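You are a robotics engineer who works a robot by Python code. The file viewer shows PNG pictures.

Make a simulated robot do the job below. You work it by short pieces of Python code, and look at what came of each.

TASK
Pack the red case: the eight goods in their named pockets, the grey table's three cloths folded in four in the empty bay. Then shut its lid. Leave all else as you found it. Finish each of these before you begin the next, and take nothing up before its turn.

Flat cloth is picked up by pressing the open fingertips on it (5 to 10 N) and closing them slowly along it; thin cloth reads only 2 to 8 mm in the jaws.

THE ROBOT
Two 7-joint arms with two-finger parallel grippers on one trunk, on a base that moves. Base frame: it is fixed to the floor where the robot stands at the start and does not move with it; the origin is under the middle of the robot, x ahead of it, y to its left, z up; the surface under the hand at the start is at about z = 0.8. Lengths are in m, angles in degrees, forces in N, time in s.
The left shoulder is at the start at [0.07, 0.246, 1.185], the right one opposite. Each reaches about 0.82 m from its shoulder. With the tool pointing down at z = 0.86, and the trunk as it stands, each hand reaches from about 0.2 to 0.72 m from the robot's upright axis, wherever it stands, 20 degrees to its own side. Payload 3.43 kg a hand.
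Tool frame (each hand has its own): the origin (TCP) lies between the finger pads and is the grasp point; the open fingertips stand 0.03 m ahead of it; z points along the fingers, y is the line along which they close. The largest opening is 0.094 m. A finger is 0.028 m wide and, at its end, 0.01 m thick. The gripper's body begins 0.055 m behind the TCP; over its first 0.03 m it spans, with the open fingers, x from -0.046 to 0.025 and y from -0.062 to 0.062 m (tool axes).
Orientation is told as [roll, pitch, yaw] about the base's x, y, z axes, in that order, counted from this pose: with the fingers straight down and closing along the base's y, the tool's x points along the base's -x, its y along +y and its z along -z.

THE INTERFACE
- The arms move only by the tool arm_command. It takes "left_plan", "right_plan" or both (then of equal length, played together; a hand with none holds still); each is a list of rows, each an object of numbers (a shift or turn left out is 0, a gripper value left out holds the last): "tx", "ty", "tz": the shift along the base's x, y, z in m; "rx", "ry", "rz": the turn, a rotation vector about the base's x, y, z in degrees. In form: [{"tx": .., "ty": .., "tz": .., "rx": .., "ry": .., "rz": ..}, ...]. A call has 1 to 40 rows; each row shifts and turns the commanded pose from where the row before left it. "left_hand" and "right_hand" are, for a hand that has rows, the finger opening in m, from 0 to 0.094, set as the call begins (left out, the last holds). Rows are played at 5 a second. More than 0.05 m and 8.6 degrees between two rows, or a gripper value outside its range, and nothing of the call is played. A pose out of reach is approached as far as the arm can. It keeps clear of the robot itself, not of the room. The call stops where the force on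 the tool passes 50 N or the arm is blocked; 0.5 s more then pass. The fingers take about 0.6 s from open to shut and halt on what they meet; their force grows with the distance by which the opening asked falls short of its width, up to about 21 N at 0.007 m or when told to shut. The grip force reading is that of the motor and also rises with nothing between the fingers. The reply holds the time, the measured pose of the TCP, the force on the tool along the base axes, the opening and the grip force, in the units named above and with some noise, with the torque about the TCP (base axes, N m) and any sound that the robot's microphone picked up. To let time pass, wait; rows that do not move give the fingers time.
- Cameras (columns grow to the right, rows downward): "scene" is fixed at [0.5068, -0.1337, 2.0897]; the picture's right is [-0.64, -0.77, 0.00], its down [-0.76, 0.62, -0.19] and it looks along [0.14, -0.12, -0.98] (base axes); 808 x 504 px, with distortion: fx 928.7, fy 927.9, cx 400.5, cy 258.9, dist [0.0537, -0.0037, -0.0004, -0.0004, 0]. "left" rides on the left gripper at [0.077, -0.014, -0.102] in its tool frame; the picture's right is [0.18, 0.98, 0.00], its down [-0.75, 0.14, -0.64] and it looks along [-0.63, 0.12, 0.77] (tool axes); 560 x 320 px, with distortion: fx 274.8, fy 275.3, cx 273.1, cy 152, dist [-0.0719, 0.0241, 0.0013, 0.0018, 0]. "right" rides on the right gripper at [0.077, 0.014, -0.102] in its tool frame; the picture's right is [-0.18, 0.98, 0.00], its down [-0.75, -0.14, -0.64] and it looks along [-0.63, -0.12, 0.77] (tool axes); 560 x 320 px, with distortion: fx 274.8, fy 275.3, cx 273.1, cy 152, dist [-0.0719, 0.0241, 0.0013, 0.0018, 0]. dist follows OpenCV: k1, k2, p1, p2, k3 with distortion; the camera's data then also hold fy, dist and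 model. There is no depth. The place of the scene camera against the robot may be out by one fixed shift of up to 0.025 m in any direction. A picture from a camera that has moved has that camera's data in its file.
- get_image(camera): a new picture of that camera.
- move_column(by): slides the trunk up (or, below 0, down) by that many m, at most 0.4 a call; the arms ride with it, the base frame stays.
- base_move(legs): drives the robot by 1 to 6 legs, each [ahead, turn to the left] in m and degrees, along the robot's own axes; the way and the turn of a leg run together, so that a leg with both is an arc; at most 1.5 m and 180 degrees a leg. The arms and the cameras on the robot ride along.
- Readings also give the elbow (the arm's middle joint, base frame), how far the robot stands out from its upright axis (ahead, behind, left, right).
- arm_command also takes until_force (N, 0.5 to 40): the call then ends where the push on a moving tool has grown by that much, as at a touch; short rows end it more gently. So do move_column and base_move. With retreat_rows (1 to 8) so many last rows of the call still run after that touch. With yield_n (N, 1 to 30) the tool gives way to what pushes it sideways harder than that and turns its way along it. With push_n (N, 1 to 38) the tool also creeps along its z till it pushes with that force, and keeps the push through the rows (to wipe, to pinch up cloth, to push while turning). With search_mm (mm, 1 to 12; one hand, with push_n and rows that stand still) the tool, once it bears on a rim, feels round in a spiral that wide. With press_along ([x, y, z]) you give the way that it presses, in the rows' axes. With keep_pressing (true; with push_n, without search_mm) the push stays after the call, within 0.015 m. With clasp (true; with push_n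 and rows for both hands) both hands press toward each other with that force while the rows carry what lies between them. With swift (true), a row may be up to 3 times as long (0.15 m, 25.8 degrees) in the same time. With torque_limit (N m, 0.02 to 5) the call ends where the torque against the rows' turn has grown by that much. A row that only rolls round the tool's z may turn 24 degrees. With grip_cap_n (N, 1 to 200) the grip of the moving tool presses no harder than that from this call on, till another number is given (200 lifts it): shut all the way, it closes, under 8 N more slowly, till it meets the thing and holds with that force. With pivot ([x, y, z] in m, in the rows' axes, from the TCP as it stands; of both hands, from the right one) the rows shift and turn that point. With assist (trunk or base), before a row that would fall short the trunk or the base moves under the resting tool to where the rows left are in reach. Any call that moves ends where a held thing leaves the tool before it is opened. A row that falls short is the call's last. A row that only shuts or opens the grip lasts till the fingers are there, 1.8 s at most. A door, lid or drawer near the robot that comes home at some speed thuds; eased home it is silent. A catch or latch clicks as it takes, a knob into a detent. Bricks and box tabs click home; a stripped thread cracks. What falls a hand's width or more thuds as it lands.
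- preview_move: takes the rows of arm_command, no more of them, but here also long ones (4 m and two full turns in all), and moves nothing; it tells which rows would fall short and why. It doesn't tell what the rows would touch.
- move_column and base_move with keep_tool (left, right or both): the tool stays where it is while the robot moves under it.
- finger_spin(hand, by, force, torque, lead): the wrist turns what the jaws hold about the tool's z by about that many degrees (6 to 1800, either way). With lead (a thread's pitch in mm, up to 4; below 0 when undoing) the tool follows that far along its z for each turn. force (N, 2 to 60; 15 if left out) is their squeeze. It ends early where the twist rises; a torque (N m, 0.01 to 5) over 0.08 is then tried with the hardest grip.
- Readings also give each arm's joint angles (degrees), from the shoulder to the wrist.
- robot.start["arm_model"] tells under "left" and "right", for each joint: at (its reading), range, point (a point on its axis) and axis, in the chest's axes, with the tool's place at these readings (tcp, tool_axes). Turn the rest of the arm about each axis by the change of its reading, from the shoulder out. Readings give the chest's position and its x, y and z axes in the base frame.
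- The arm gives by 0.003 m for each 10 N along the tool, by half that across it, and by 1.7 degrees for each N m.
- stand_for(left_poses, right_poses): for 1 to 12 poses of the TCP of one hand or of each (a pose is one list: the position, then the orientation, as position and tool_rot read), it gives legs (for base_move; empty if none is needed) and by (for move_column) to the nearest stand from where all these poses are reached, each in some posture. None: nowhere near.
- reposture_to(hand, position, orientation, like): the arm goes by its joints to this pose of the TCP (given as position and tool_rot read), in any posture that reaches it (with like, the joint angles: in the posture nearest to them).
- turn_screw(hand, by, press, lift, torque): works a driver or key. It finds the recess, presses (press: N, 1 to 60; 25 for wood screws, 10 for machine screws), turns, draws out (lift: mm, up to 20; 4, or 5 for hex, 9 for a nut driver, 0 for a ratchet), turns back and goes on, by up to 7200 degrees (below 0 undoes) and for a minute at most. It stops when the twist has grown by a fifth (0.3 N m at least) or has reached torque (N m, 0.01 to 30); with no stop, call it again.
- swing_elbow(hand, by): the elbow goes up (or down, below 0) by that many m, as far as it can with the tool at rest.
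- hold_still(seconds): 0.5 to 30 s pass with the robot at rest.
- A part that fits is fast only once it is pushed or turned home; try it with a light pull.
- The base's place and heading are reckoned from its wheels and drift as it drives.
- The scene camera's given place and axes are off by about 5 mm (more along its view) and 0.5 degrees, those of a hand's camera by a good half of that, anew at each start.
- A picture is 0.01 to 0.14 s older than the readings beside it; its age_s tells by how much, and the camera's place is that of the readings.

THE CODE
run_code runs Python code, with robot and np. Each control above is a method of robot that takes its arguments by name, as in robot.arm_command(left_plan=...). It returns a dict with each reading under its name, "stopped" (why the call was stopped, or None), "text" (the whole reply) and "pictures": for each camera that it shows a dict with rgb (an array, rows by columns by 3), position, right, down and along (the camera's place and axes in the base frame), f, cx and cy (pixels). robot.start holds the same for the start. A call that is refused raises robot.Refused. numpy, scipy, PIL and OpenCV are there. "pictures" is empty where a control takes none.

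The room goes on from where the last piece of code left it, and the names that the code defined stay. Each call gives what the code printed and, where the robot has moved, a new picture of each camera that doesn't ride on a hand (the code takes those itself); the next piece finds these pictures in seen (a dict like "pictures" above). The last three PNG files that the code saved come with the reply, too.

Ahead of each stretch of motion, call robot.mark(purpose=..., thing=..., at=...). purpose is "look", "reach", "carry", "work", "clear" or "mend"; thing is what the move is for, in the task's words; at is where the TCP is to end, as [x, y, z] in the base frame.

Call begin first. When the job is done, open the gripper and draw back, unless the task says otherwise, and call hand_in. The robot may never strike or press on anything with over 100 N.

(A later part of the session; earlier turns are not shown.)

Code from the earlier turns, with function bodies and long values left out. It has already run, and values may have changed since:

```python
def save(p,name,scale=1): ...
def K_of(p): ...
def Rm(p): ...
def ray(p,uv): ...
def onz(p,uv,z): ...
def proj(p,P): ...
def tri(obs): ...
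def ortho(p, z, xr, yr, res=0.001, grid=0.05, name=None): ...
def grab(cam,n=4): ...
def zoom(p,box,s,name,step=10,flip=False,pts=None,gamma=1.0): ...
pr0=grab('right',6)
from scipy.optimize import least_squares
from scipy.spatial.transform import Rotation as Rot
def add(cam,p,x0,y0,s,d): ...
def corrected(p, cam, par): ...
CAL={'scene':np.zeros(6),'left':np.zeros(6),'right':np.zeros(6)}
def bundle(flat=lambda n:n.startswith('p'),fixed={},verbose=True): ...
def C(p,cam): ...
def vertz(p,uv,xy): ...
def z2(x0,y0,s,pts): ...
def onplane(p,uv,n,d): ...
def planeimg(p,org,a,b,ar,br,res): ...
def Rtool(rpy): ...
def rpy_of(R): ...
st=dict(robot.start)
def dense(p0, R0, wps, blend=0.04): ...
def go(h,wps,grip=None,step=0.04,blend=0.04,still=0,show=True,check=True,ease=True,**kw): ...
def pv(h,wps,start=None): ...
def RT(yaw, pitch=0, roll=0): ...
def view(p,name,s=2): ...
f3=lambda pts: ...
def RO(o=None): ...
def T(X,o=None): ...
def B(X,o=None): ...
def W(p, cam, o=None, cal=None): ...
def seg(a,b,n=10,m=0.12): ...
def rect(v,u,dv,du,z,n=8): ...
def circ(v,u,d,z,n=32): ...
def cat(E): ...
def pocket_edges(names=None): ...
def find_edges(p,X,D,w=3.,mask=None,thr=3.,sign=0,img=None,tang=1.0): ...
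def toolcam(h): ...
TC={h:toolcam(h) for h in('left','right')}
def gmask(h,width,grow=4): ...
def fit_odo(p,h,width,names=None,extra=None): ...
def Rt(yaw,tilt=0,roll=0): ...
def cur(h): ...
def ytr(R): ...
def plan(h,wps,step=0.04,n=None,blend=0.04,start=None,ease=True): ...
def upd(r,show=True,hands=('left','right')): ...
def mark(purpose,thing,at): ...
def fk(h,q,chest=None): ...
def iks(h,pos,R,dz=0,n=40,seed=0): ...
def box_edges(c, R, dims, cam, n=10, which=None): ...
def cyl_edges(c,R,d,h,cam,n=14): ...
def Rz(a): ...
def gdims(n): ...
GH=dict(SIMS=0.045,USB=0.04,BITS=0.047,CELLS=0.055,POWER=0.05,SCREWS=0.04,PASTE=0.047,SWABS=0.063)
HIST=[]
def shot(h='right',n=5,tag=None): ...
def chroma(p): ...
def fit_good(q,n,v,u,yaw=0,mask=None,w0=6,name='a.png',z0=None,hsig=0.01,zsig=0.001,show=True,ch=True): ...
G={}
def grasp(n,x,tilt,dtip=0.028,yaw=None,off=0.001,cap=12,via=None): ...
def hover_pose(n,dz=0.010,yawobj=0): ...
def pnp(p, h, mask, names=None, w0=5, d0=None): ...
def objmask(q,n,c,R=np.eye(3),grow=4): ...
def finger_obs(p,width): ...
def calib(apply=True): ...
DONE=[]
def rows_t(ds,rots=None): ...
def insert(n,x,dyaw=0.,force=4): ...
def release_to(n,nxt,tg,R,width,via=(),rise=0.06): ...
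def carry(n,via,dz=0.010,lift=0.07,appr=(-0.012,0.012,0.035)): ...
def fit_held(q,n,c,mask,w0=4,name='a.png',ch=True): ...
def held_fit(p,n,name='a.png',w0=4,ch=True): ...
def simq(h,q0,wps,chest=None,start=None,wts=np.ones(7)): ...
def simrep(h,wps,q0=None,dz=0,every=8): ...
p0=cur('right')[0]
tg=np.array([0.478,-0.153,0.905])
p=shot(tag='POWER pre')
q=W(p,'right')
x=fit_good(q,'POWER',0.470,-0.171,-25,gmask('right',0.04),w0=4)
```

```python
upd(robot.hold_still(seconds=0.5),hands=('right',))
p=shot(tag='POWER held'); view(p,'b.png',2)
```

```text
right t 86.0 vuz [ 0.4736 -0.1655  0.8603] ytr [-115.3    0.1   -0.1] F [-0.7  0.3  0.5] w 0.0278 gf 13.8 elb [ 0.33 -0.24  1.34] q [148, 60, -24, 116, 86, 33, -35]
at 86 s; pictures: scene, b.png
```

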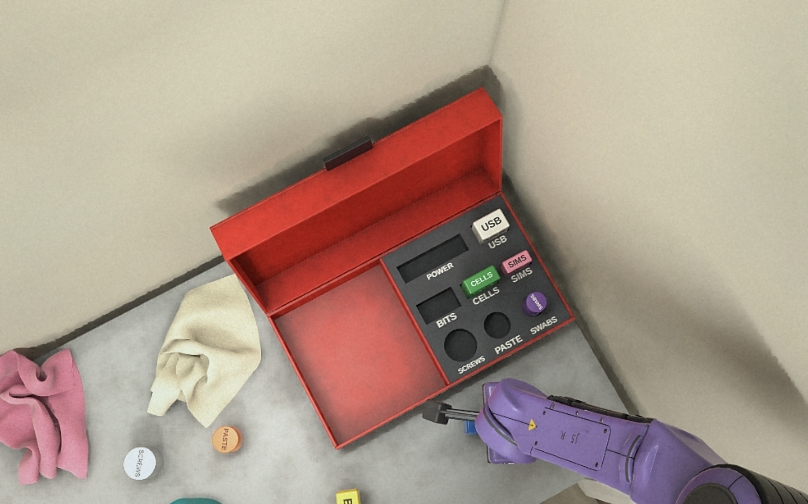

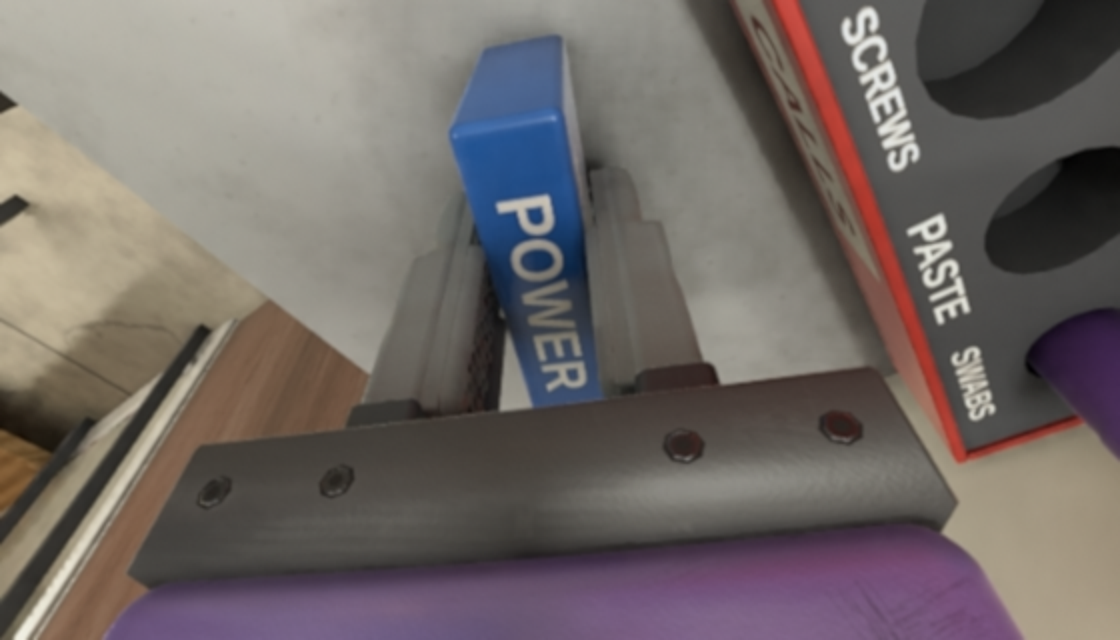

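```python
q=W(p,'right')
def fit6(q,n,x0,mask,w0=6,name='a.png',ch=True):
    img=chroma(q) if ch else None; d=np.array(gdims(n)); x=np.array(x0,float)
    RR=lambda x:Rz(x[3])@Rot.from_euler('xy',x[4:6],degrees=True).as_matrix()
    for w in(w0,w0,w0,3,2,1.5):
        wh=box_edges(x[:3],RR(x),(*d,GH[n]),q['position'])[2]
        f=lambda x:box_edges(x[:3],RR(x),(*(d-0.0007),GH[n]),q['position'],which=wh)[:2]
        e,nn,ok=find_edges(q,*f(x),w=w,mask=mask,img=img)
        s=least_squares(lambda x:np.r_[((proj(q,f(x)[0])-e)*nn).sum(1)[ok],(x-x0)/[0.01,0.01,0.001,20,2,10]*0.5],x,loss='soft_l1',f_scale=0.5,x_scale=[1e-3,1e-3,1e-3,1,1,1]); x=s.x
    uv=proj(q,f(x)[0]); zoom(q,(180,0,360,215),4.5,name,pts=uv[ok],step=20); print(x,np.sqrt(np.mean(s.fun**2)).round(2),ok.sum()); return x
print(onz(q,np.array([(225,67),(281,59),(267,204),(301,200)]),0.857),onz(q,np.array([(241.5,24),(281,18)]),0.8005))
x6=fit6(q,'POWER',[0.471,-0.1705,0.8005,-20,0,0],gmask('right',0.0278,1))
```

```text
[[ 0.48   -0.1241  0.857 ]
 [ 0.4999 -0.1346  0.857 ]
 [ 0.4434 -0.2014  0.857 ]
 [ 0.4617 -0.21    0.857 ]] [[ 0.482  -0.1235  0.8005]
 [ 0.5017 -0.1339  0.8005]]
[  0.4677  -0.1718   0.7925 -28.0657  -3.2057   1.2265] 0.8 26
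at 86 s; pictures: a.png
```

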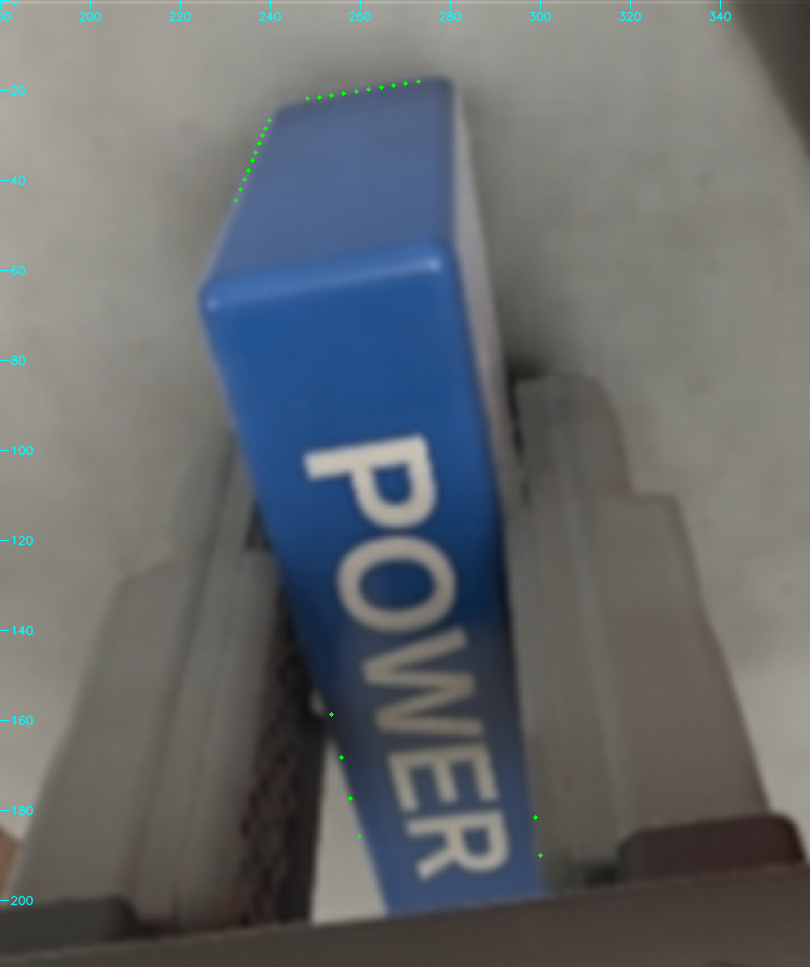

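```python
tc=corrected(TC['right'],'right',CAL['right']); ex=np.array([1.,0,0])
print('POWER pic',onplane(tc,np.array([(234,122),(293,113),(295.5,84)]),ex,0.0135))
print('SIMS pic',onplane(tc,np.array([(247,120),(253.5,122),(279,118),(284,114),(284,87)]),ex,0.0135))
print('CELLS pic',onplane(tc,np.array([(243,120),(249.5,123),(284.5,118),(288,113)]),ex,0.0135))
zoom([h for h in HIST if h[0]=='POWER pre'][0][2],(160,60,400,220),6,'a.png',gamma=0.6,step=20)
zoom(pr0,(90,60,450,230),4.4,'b.png',gamma=0.6,step=20);
```

```text
POWER pic [[ 0.0135 -0.015   0.0056]
 [ 0.0135  0.0127  0.0054]
 [ 0.0135  0.0156  0.0338]]
SIMS pic [[ 0.0135 -0.0087  0.0056]
 [ 0.0135 -0.0055  0.003 ]
 [ 0.0135  0.0063  0.003 ]
 [ 0.0135  0.0086  0.0057]
 [ 0.0135  0.0094  0.0325]]
CELLS pic [[ 0.0135 -0.0107  0.0061]
 [ 0.0135 -0.0073  0.0027]
 [ 0.0135  0.0087  0.0023]
 [ 0.0135  0.0105  0.006 ]]
at 86 s; pictures: a.png, b.png
```

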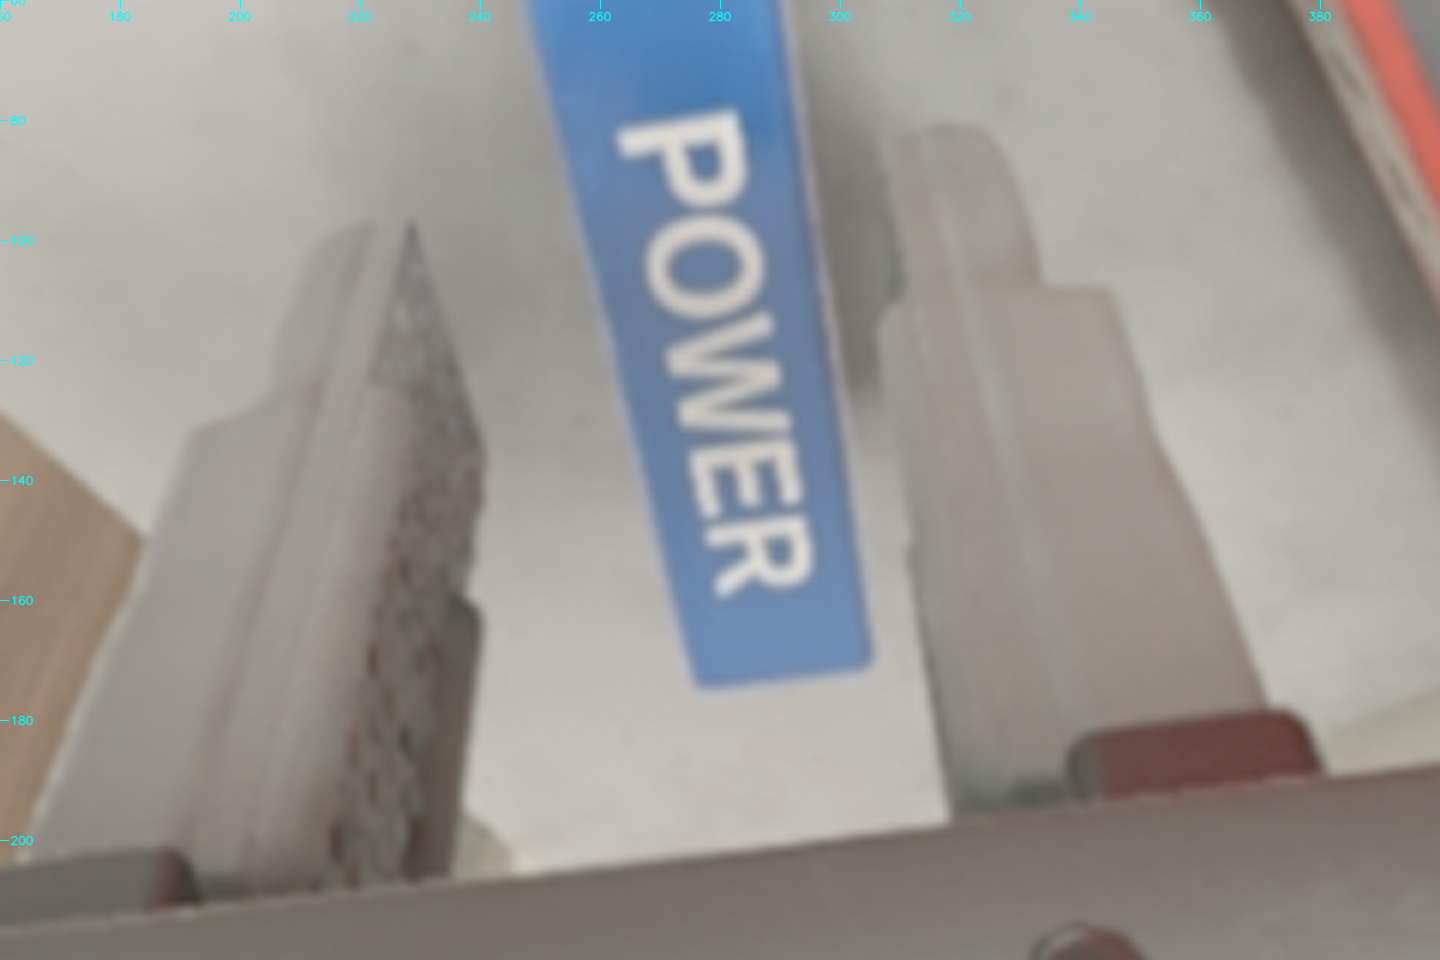

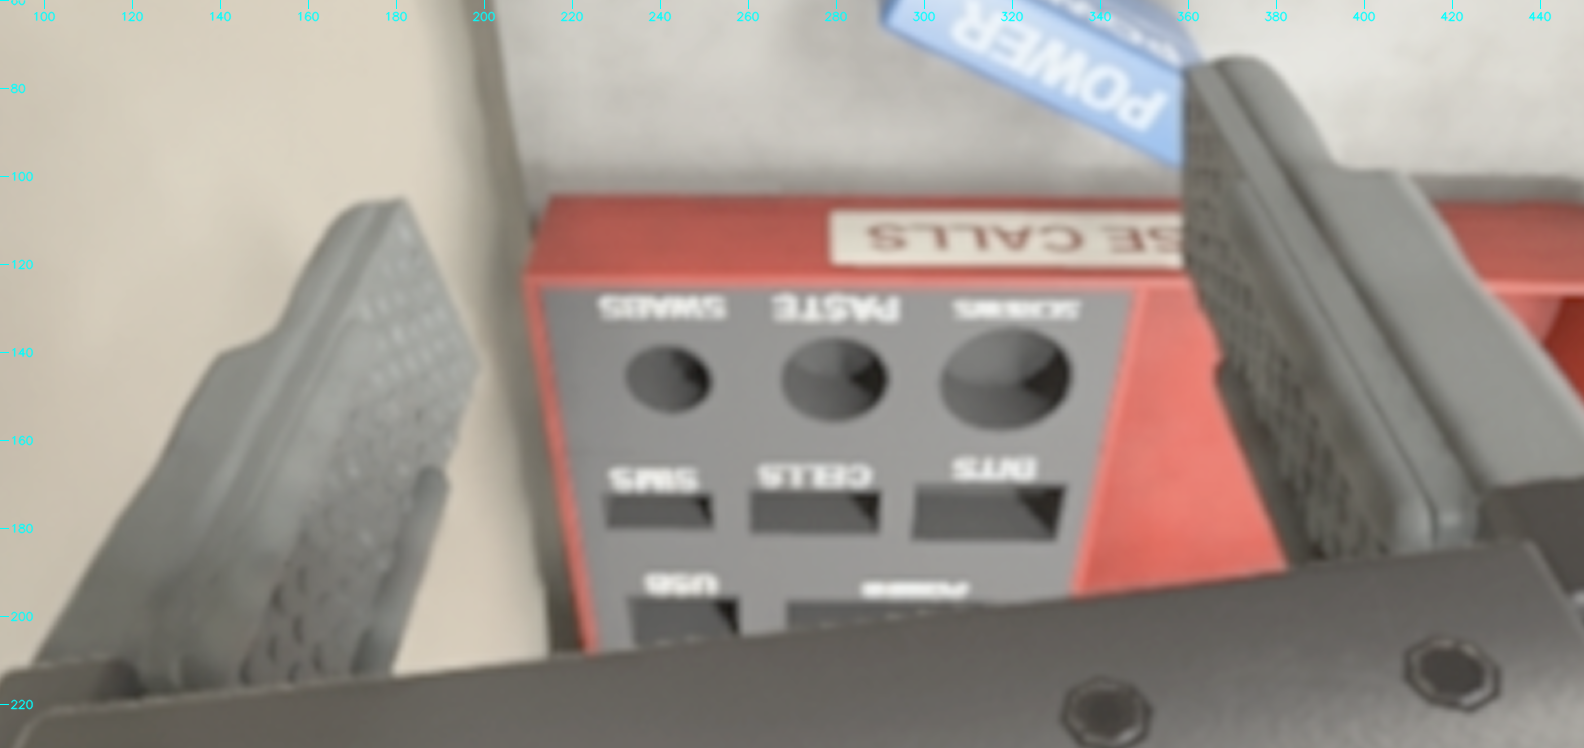

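```python
mark('mend','POWER',cur('right')[0]+[0,0,0.005])
upd(robot.arm_command(right_plan=rows_t([(0,0,0),(0,0,0),(0,0,0.005)]),right_hand=0.036),hands=('right',))
upd(robot.arm_command(right_plan=[dict(tx=0.)],right_hand=0.0,grip_cap_n=15),hands=('right',))
pp,Rg=cur('right'); x=G['POWER']['x']; G['POWER']['c']=Rg.T@(np.array([x[0],x[1],x[4]])-pp); print(G['POWER']['c'])
p=shot(tag='POWER held2'); zoom(p,(180,0,360,215),4,'a.png',step=20);
```

```text
right t 87.3 vuz [ 0.4736 -0.1655  0.8653] ytr [-115.4    0.1   -0.1] F [ 0.2  0.5 -0.7] w 0.0359 gf 0.1 elb [ 0.33 -0.24  1.35] q [150, 60, -24, 117, 87, 33, -36]
right t 88.5 vuz [ 0.4737 -0.1656  0.8652] ytr [-115.4    0.1   -0.1] F [-0.  -0.3  0. ] w 0.0237 gf 12.4 elb [ 0.33 -0.24  1.35] q [150, 60, -24, 117, 87, 33, -36]
[-0.0055 -0.0002  0.065 ]
at 89 s; pictures: scene, a.png
```

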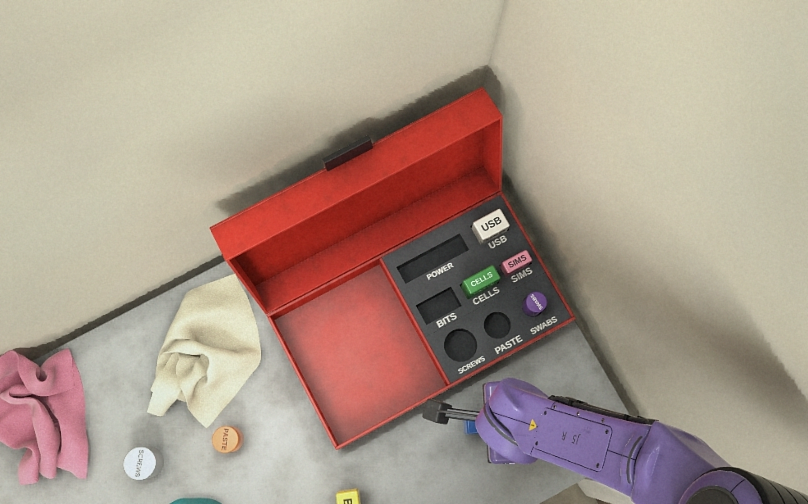

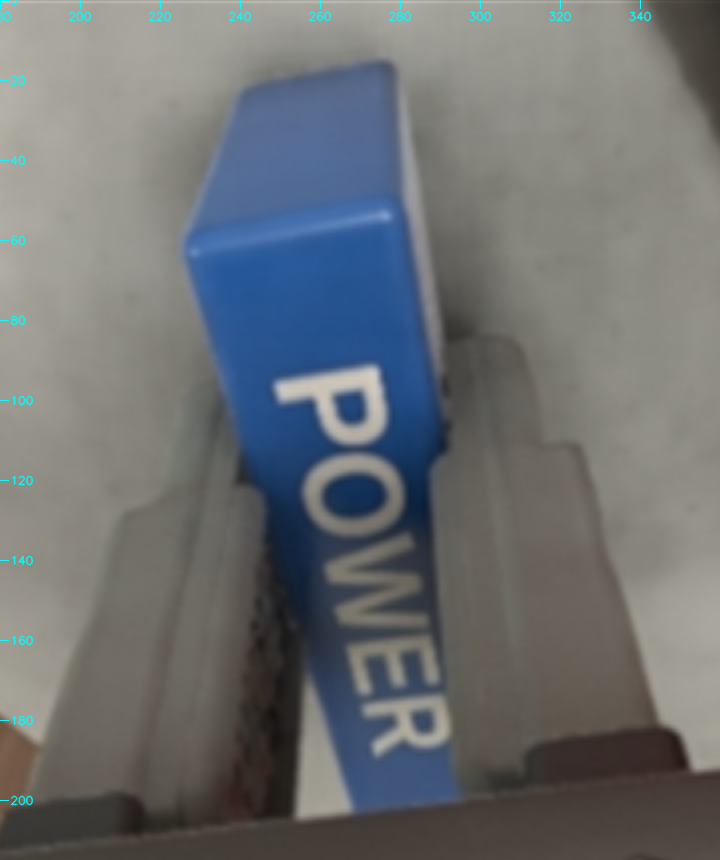

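```python
via=[([0.56,-0.13,0.96],Rt(-102,0)),([0.68,-0.155,0.96],Rt(-90,0))]
simrep('right',[(cur('right')[0]+[0,0,0.075],None)]+via+[([0.705,-0.19,0.92],None)],every=22)
p=carry('POWER',via,lift=0.075,appr=(-0.002,0.006,0.02))
view(p,'b.png',2)
x,ob=held_fit(p,'POWER')
```

```text
[150.  60. -24. 117.  87.  33. -36.] [ 0.33 -0.24  1.35]
[163.  53. -24. 119. 100.  45. -54.] [ 0.31 -0.23  1.39]
[140.  54.   3.  95. 106.  58. -79.] [ 0.36 -0.21  1.36]
[ 111.   49.   20.   63.  117.   63. -106.] [ 0.42 -0.18  1.29]
[ 111.   49.   20.   63.  117.   63. -106.] [ 0.42 -0.18  1.29]
min elbow u [ 0.329 -0.239  1.349]
right t 91.3 vuz [ 0.705  -0.1899  0.9232] ytr [-89.9  -0.1   0.1] F [-0.7  0.1 -2.5] w 0.0237 gf 12.6 elb [ 0.42 -0.17  1.29] q [112, 48, 18, 62, 120, 63, -107]
pnp [0.0013 0.0009 0.0003] [ 0.0803 -0.064   0.0799] 90 0.14
POWER [ 0.7058 -0.1958 -0.2101  0.0576  0.8582 -0.0007] rms 0.2 27
pred [ 0.7051 -0.1953  0.8582] [ 0.7062 -0.1961  0.8584] offset to pocket (mm) [ 0.39 -0.38] yaw -0.21
at 91 s; pictures: scene, b.png, a.png
```

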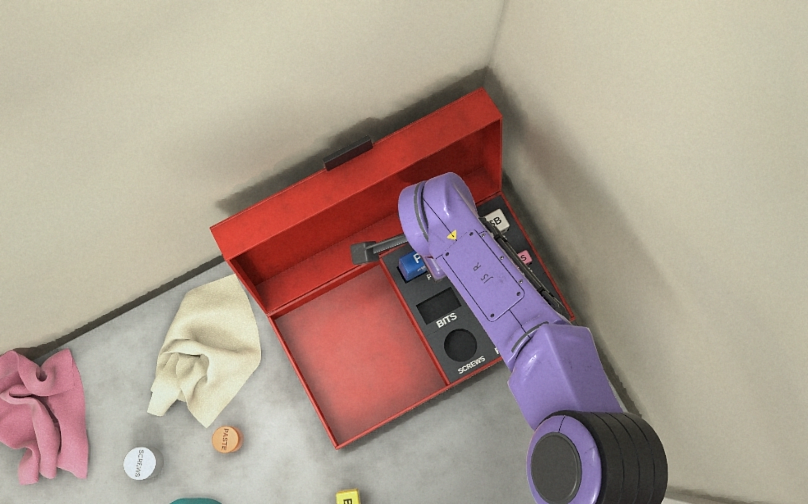

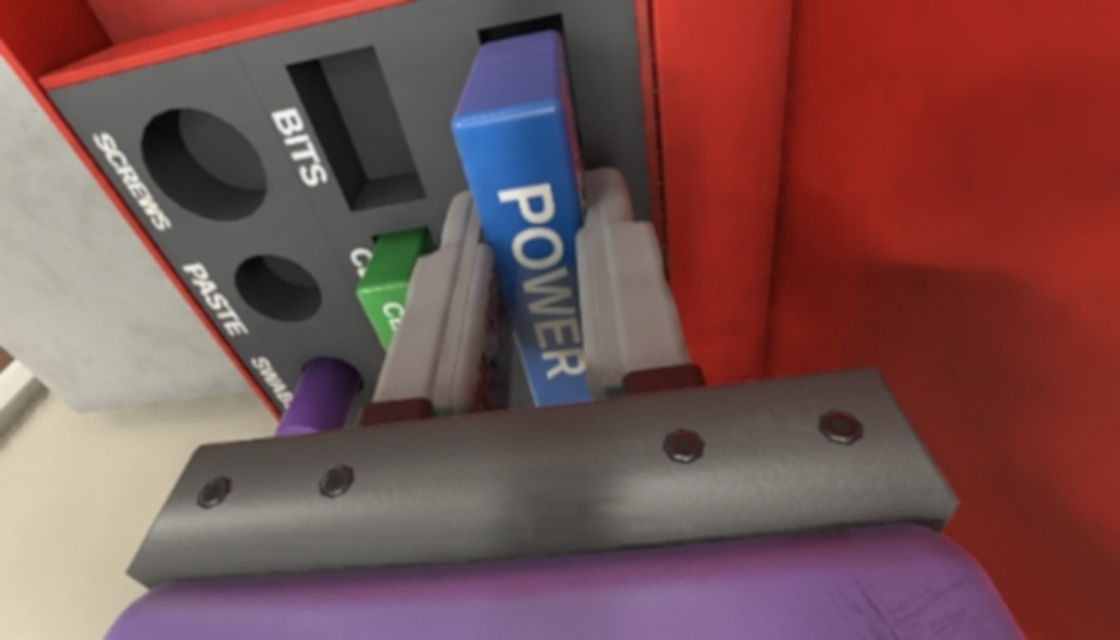

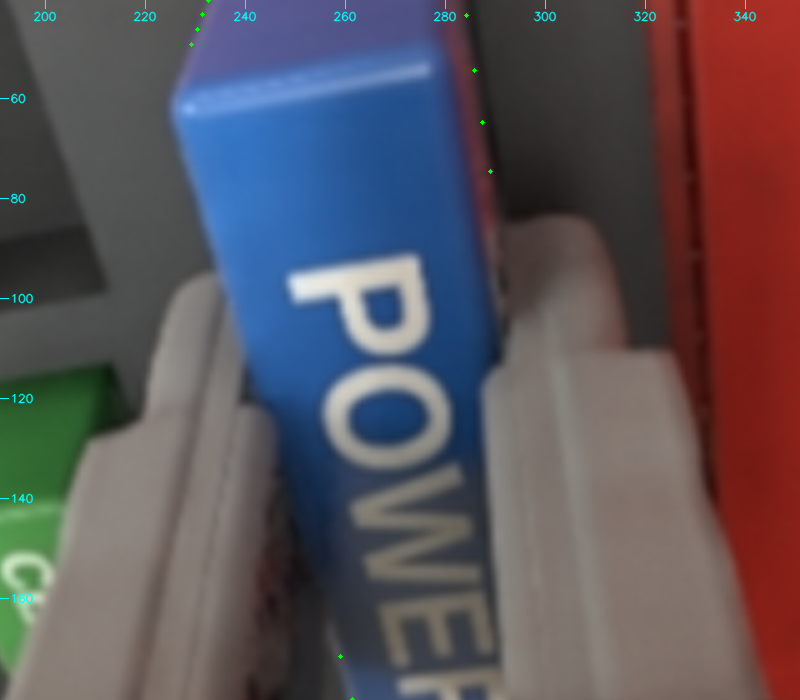

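```python
x[1]+=0.0002
insert('POWER',x,dyaw=0.1,force=5)
p=shot(tag='POWER in'); zoom(p,(180,0,380,180),4,'a.png',step=20);
```

```text
STOPPED: stopped in row 11 (right hand): the force on the tool changed by as much as was asked; the commanded pose now lies on the row's line, as far along as the tool got
stopped in row 11 (right hand): the force on the tool changed by as much as was asked; the commanded pose now lies on the row's line, as far along as the tool got
right t 94.3 vuz [ 0.7058 -0.1895  0.8894] ytr [-89.9  -0.   -0.1] F [-0.4  0.6 -2.7] w 0.0237 gf 12.5 elb [ 0.43 -0.17  1.27] q [105, 47, 22, 58, 122, 61, -107]
bottom now at 0.8244
at 94 s; pictures: scene, a.png
```

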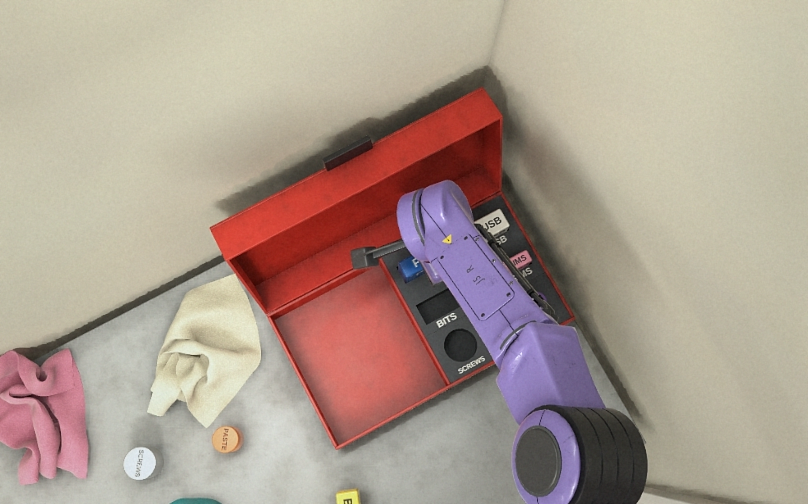

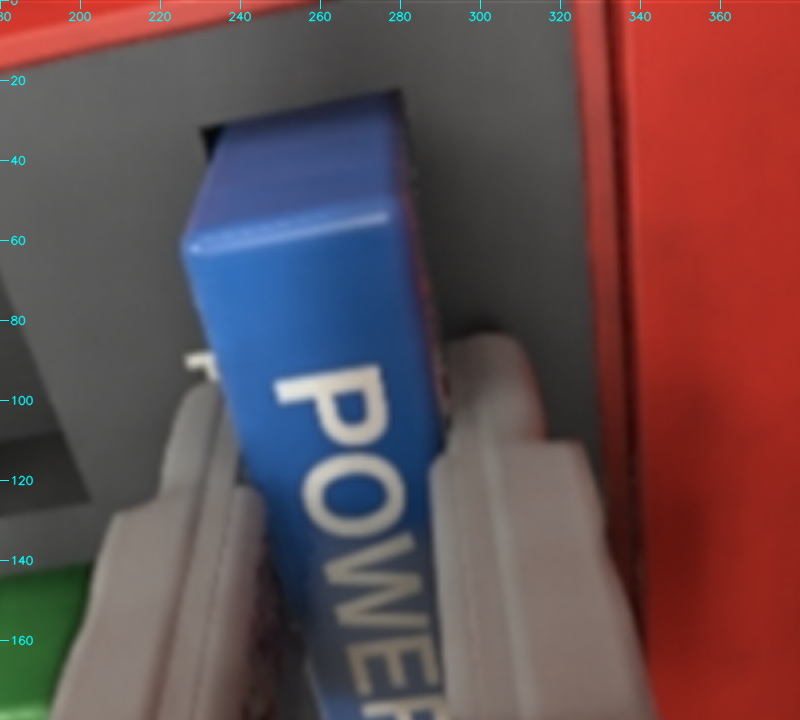

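```python
tg=np.array([0.624,0.161,0.897])
release_to('POWER','PASTE',tg,Rt(-90,0),0.050,via=[([0.64,0.09,0.935],None)],rise=0.045)
p=shot(tag='PASTE pre'); q=W(p,'right'); view(p,'b.png',2)
x=fit_good(q,'PASTE',0.6238,0.155,0,gmask('right',0.05),w0=4)
```

```text
right t 98.1 vuz [0.6231 0.1609 0.8968] ytr [-89.9  -0.1   0.1] F [-1.5  0.1 -1. ] w 0.05 gf 0.1 elb [ 0.46 -0.01  1.33] q [112, 15, 27, 87, 116, 47, -49]
PASTE v u yaw h z0 dsize [ 0.6227  0.1565 -0.      0.0466  0.8007 -0.0005] rms 0.19 44
at 98 s; pictures: scene, b.png, a.png
```

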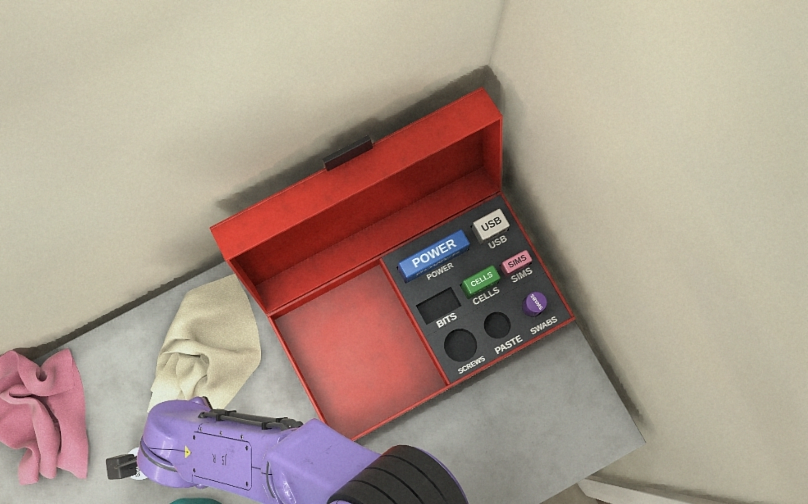

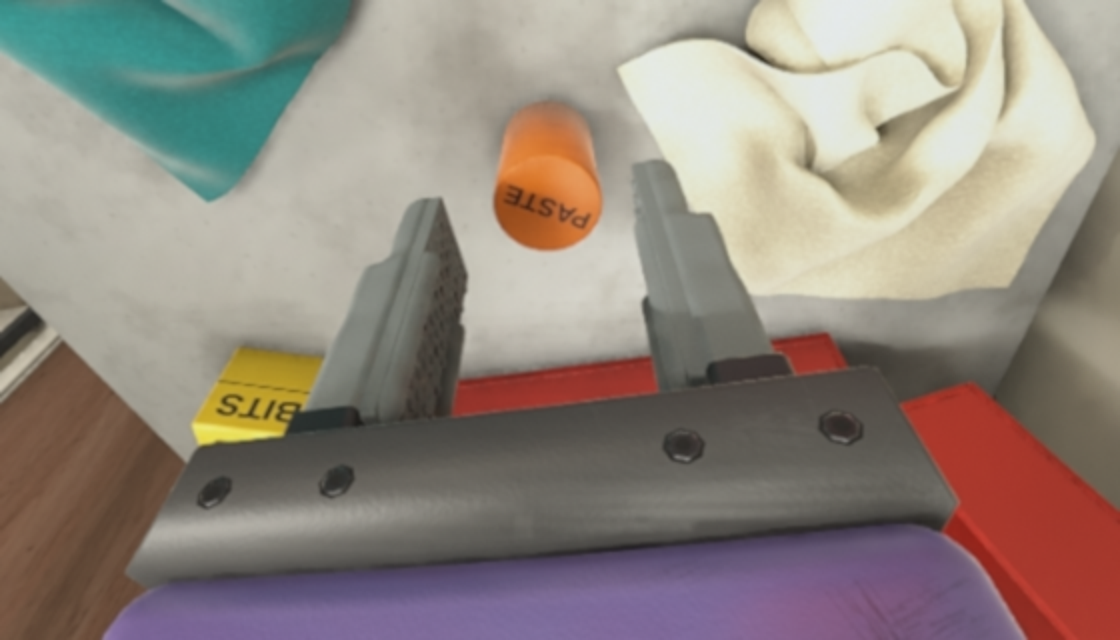

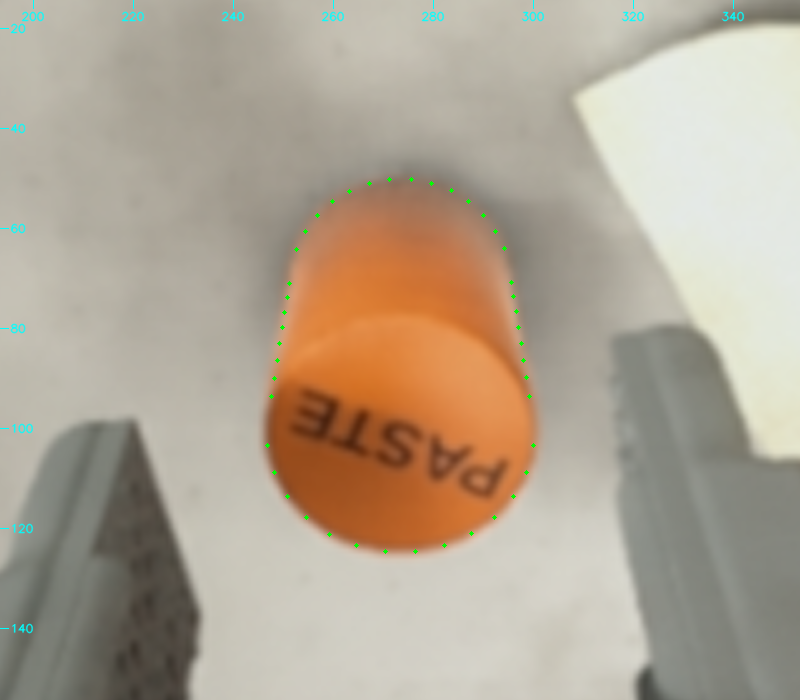

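```python
grasp('PASTE',x,0,dtip=0.028,yaw=-90,off=0.0)
assert abs(st['right_grip_width']-gdims('PASTE')[0])<0.003
via=[([0.59,-0.12,0.94],None)]
simrep('right',[(cur('right')[0]+[0,0,0.075],None)]+via+[([0.585,-0.227,0.92],None),([0.585,-0.227,0.88],None)],every=22)
p=carry('PASTE',via,lift=0.075,appr=(0,0.02,0.018))
view(p,'b.png',2)
x,ob=held_fit(p,'PASTE')
```

```text
right t 99.4 vuz [0.6228 0.1565 0.8591] ytr [-89.9  -0.1   0.1] F [-0.6 -0.7  0. ] w 0.05 gf 0.1 elb [ 0.47 -0.01  1.3 ] q [107, 14, 27, 84, 115, 44, -48]
right t 100.9 vuz [0.6229 0.1567 0.8588] ytr [-89.9  -0.1   0.1] F [-0.7 -0.8  0.4] w 0.0329 gf 10.3 elb [ 0.47 -0.01  1.3 ] q [107, 14, 27, 84, 115, 44, -48]
[107.  14.  27.  84. 115.  44. -48.] [ 0.47 -0.01  1.3 ]
[125.  28.  20. 100. 113.  47. -55.] [ 0.44 -0.09  1.37]
[139.  48.   1. 104. 108.  48. -74.] [ 0.38 -0.19  1.37]
[134.  62.  -4.  90. 108.  48. -94.] [ 0.35 -0.24  1.32]
[134.  62.  -4.  90. 108.  48. -94.] [ 0.35 -0.24  1.32]
min elbow u [ 0.347 -0.236  1.326]
right t 104.2 vuz [ 0.5851 -0.2278  0.9158] ytr [-89.9  -0.1   0. ] F [-0.1  0.3 -2.2] w 0.0329 gf 10.4 elb [ 0.34 -0.24  1.34] q [143, 61, -10, 92, 108, 51, -96]
pnp [0.0007 0.0001 0.0007] [ 0.0665 -0.0023  0.0546] 30 0.13
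PASTE [ 0.5844 -0.2279  0.      0.048   0.857  -0.0009] rms 0.54 28
pred [ 0.5851 -0.228   0.8577] [ 0.5858 -0.2284  0.8571] offset to pocket (mm) [-1.12 -0.64] yaw 0.0
at 104 s; pictures: scene, b.png, a.png
```

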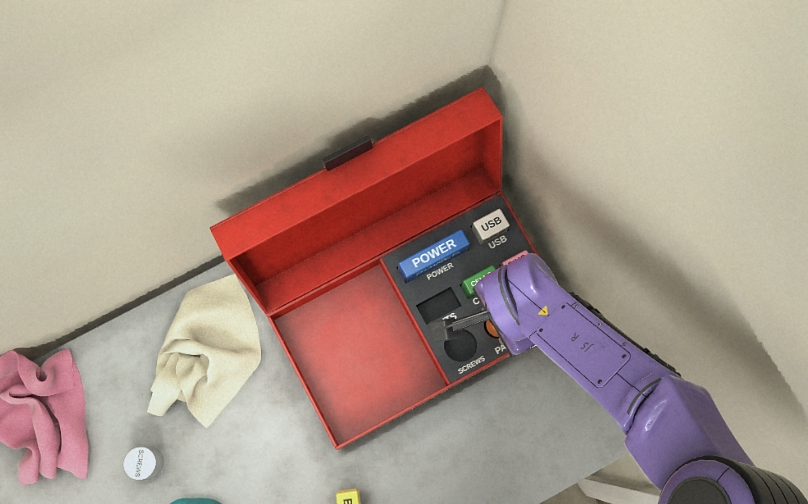

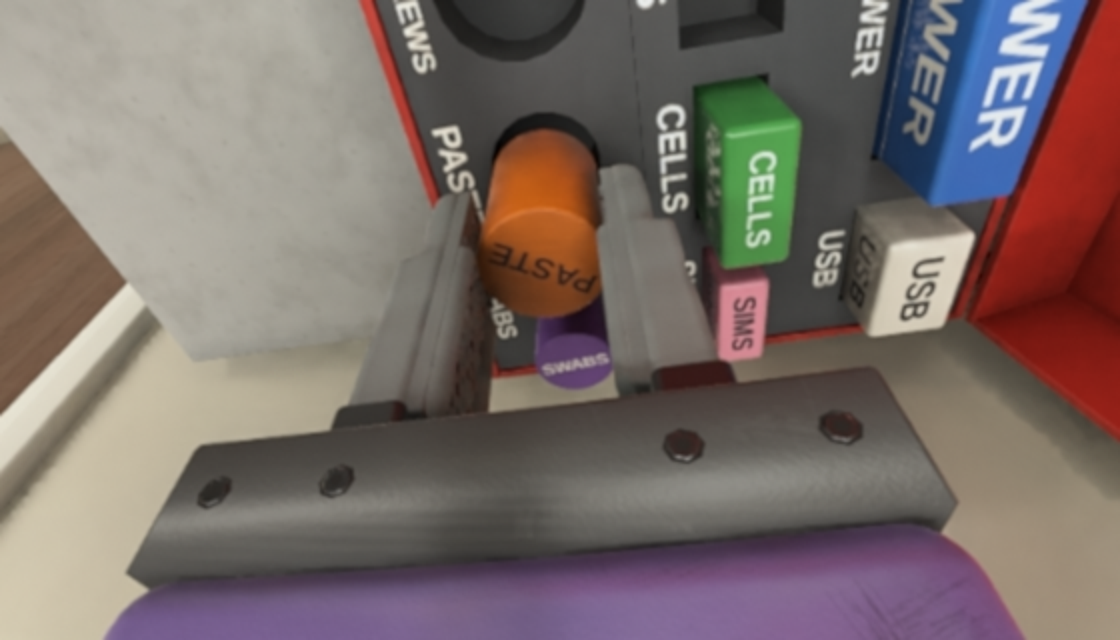

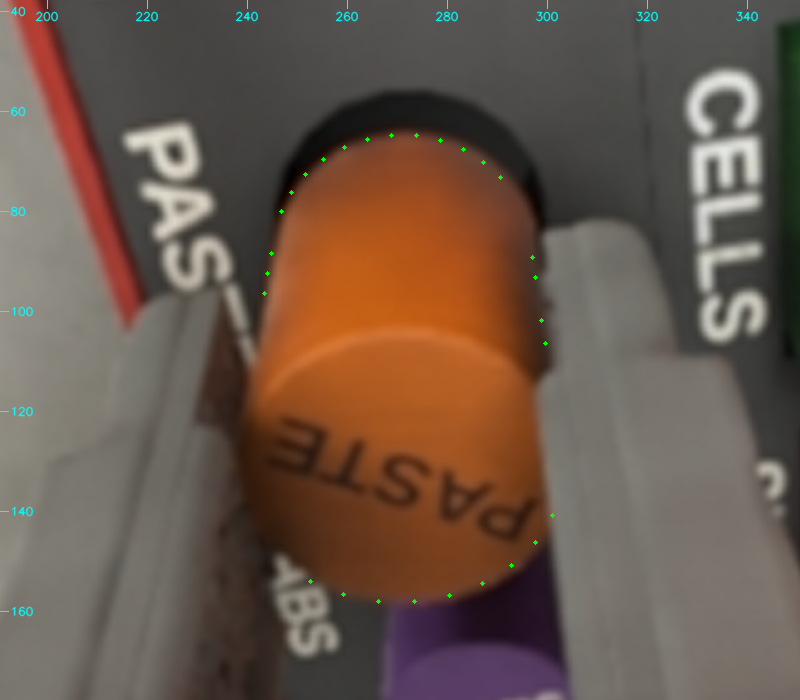

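```python
x[0]=0.5850
insert('PASTE',x)
p=shot(tag='PASTE in'); zoom(p,(180,20,380,200),4,'a.png',step=20);
```

```text
STOPPED: stopped in row 10 (right hand): the force on the tool changed by as much as was asked; the commanded pose now lies on the row's line, as far along as the tool got
stopped in row 10 (right hand): the force on the tool changed by as much as was asked; the commanded pose now lies on the row's line, as far along as the tool got
right t 106.9 vuz [ 0.586  -0.2267  0.8826] ytr [-90.   -0.2   0.1] F [ 0.  -0.2  0.7] w 0.0329 gf 10.5 elb [ 0.35 -0.24  1.31] q [134, 62, -3, 89, 108, 48, -94]
bottom now at 0.8238
at 107 s; pictures: scene, a.png
```

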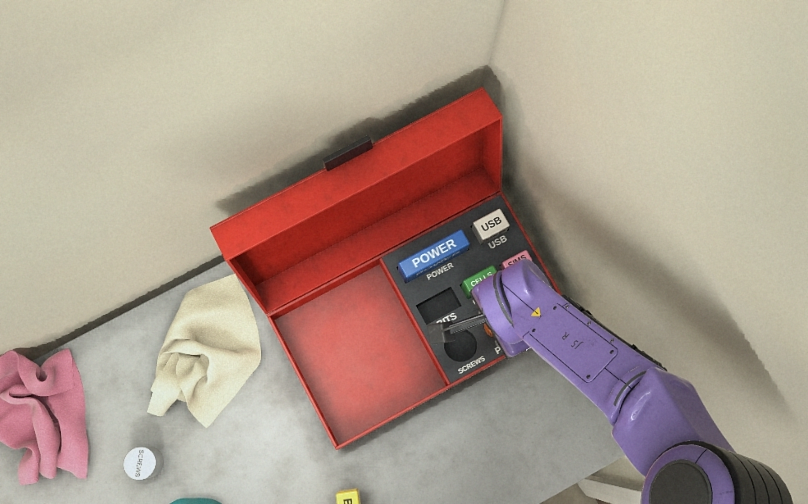

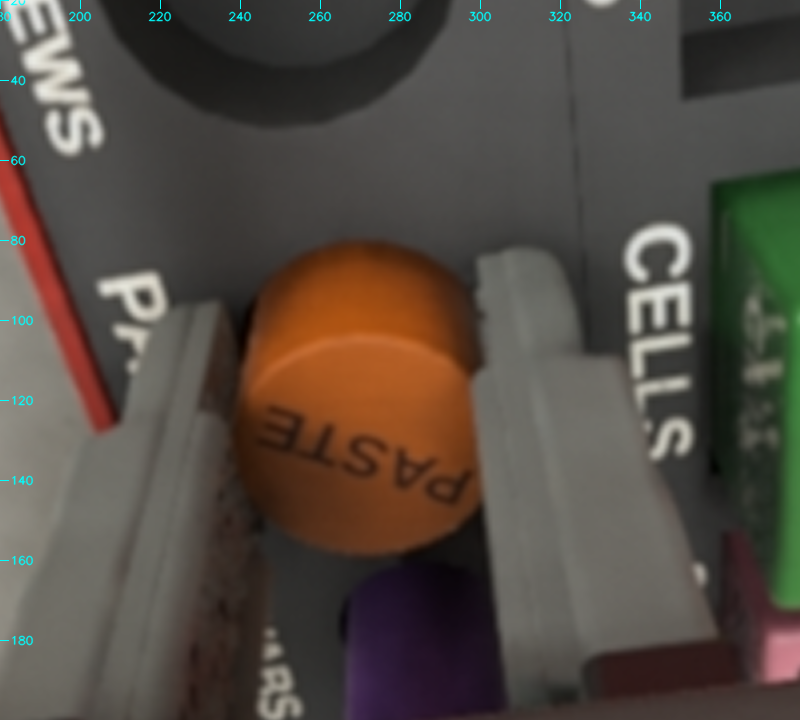

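```python
tg=np.array([0.461,0.061,0.897])
via=[([0.49,0.02,0.925],Rt(-35,0))]
simrep('right',[(cur('right')[0]+[0,0,0.045],None)]+via+[(tg,Rt(-21.4,0)),([0.467,0.058,0.86],None),([0.467,0.058,0.93],None),([0.63,-0.10,0.945],Rt(-85)),([0.645,-0.171,0.92],Rt(-90))],every=11)
release_to('PASTE','BITS',tg,Rt(-21.4,0),0.045,via=via,rise=0.045)
p=shot(tag='BITS pre'); q=W(p,'right'); view(p,'b.png',2)
x=fit_good(q,'BITS',0.4675,0.0585,68.6,gmask('right',0.045),w0=4)
```

```text
[134.  62.  -3.  89. 108.  48. -94.] [ 0.35 -0.24  1.32]
[148.  54. -10. 111. 100.  45. -93.] [ 0.35 -0.22  1.37]
[139.  42.   4. 126.  90.  39. -87.] [ 0.39 -0.16  1.39]
[123.  30.  14. 126.  76.  33. -77.] [ 0.44 -0.1   1.36]
[138.  40.   8. 123.  93.  42. -89.] [ 0.39 -0.15  1.39]
[136.  47.   6. 107. 103.  49. -87.] [ 0.39 -0.18  1.37]
[127.  53.   8.  85. 111.  54. -92.] [ 0.39 -0.2   1.33]
[127.  53.   8.  85. 111.  54. -92.] [ 0.39 -0.2   1.33]
min elbow u [ 0.342 -0.238  1.333]
right t 111.0 vuz [0.46   0.0611 0.8972] ytr [-21.6   0.4  -0.1] F [-0.5 -0.1 -0.6] w 0.0448 gf 0.0 elb [ 0.43 -0.1   1.38] q [128, 30, 14, 129, 77, 34, -77]
BITS v u yaw h z0 dsize [ 0.4651  0.0582 69.24    0.0508  0.8004 -0.0017] rms 0.49 60
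at 111 s; pictures: scene, b.png, a.png
```

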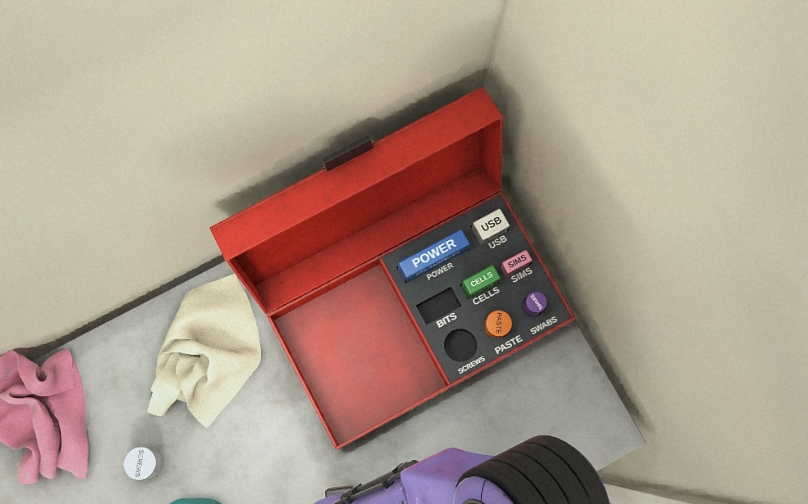

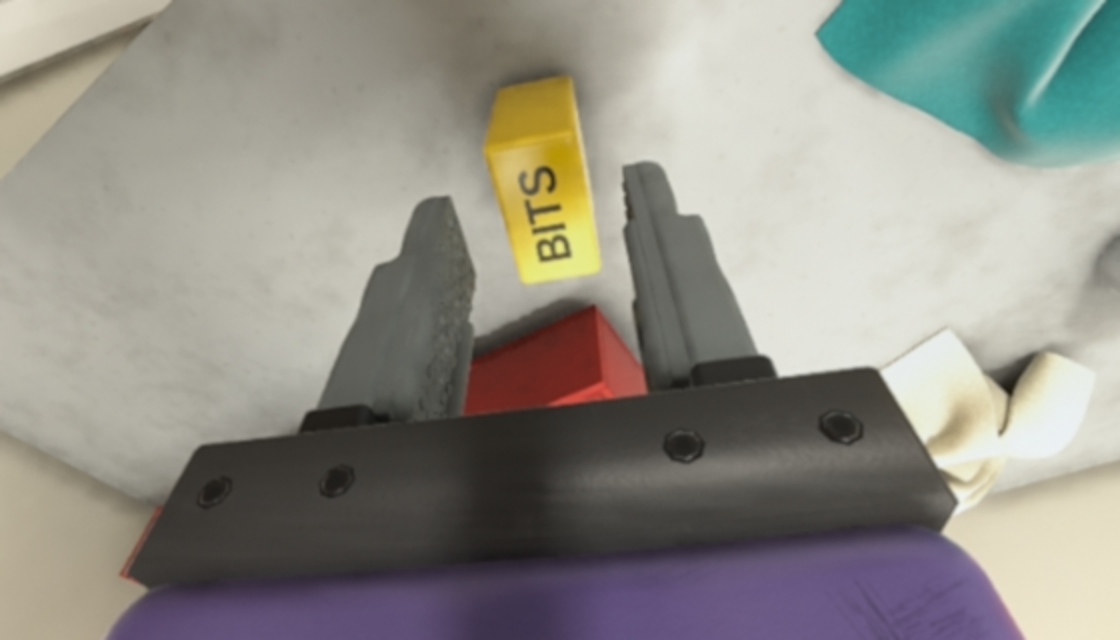

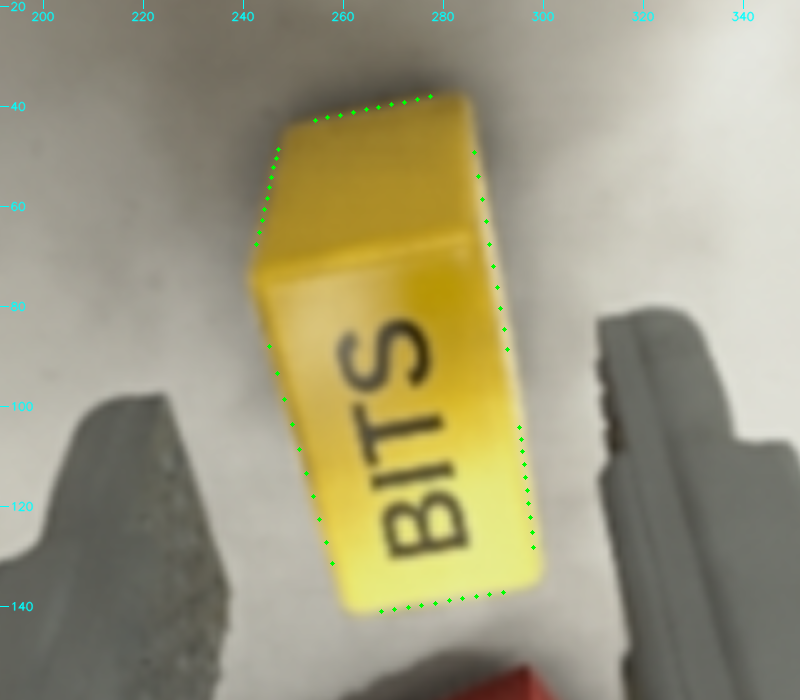

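```python
x[0]+=0.0005; x[3]=0.0495; x[2]=68.9
grasp('BITS',x,0,dtip=0.029,off=0.0)
assert abs(st['right_grip_width']-gdims('BITS')[0])<0.003
p=carry('BITS',[([0.62,-0.08,0.942],Rt(-85,0))],lift=0.075,appr=(0,0.02,0.018))
view(p,'b.png',2)
x,ob=held_fit(p,'BITS')
```

```text
right t 112.3 vuz [0.4664 0.0579 0.8591] ytr [-21.   -0.2  -0.1] F [-1.1  0.8 -0.5] w 0.0448 gf 0.1 elb [ 0.45 -0.09  1.35] q [120, 29, 14, 124, 74, 32, -75]
right t 113.5 vuz [0.4665 0.0583 0.8588] ytr [-21.   -0.2  -0.1] F [-0.7  0.1  0.1] w 0.0278 gf 10.6 elb [ 0.45 -0.09  1.35] q [120, 29, 14, 124, 74, 32, -75]
right t 117.2 vuz [ 0.6457 -0.1732  0.9167] ytr [-89.8  -0.    0.4] F [-0.4  0.  -1.9] w 0.0278 gf 10.3 elb [ 0.39 -0.2   1.32] q [126, 54, 9, 84, 111, 54, -93]
pnp [ 0.0007  0.0005 -0.0004] [0.0046 0.0446 0.0603] 35 0.09
BITS [ 0.6466 -0.1733 -0.0241  0.0495  0.8586 -0.0007] rms 0.14 34
pred [ 0.6461 -0.1727  0.8583] [ 0.6469 -0.1729  0.8589] offset to pocket (mm) [ 1.13 -1.81] yaw -0.02
at 117 s; pictures: scene, b.png, a.png
```

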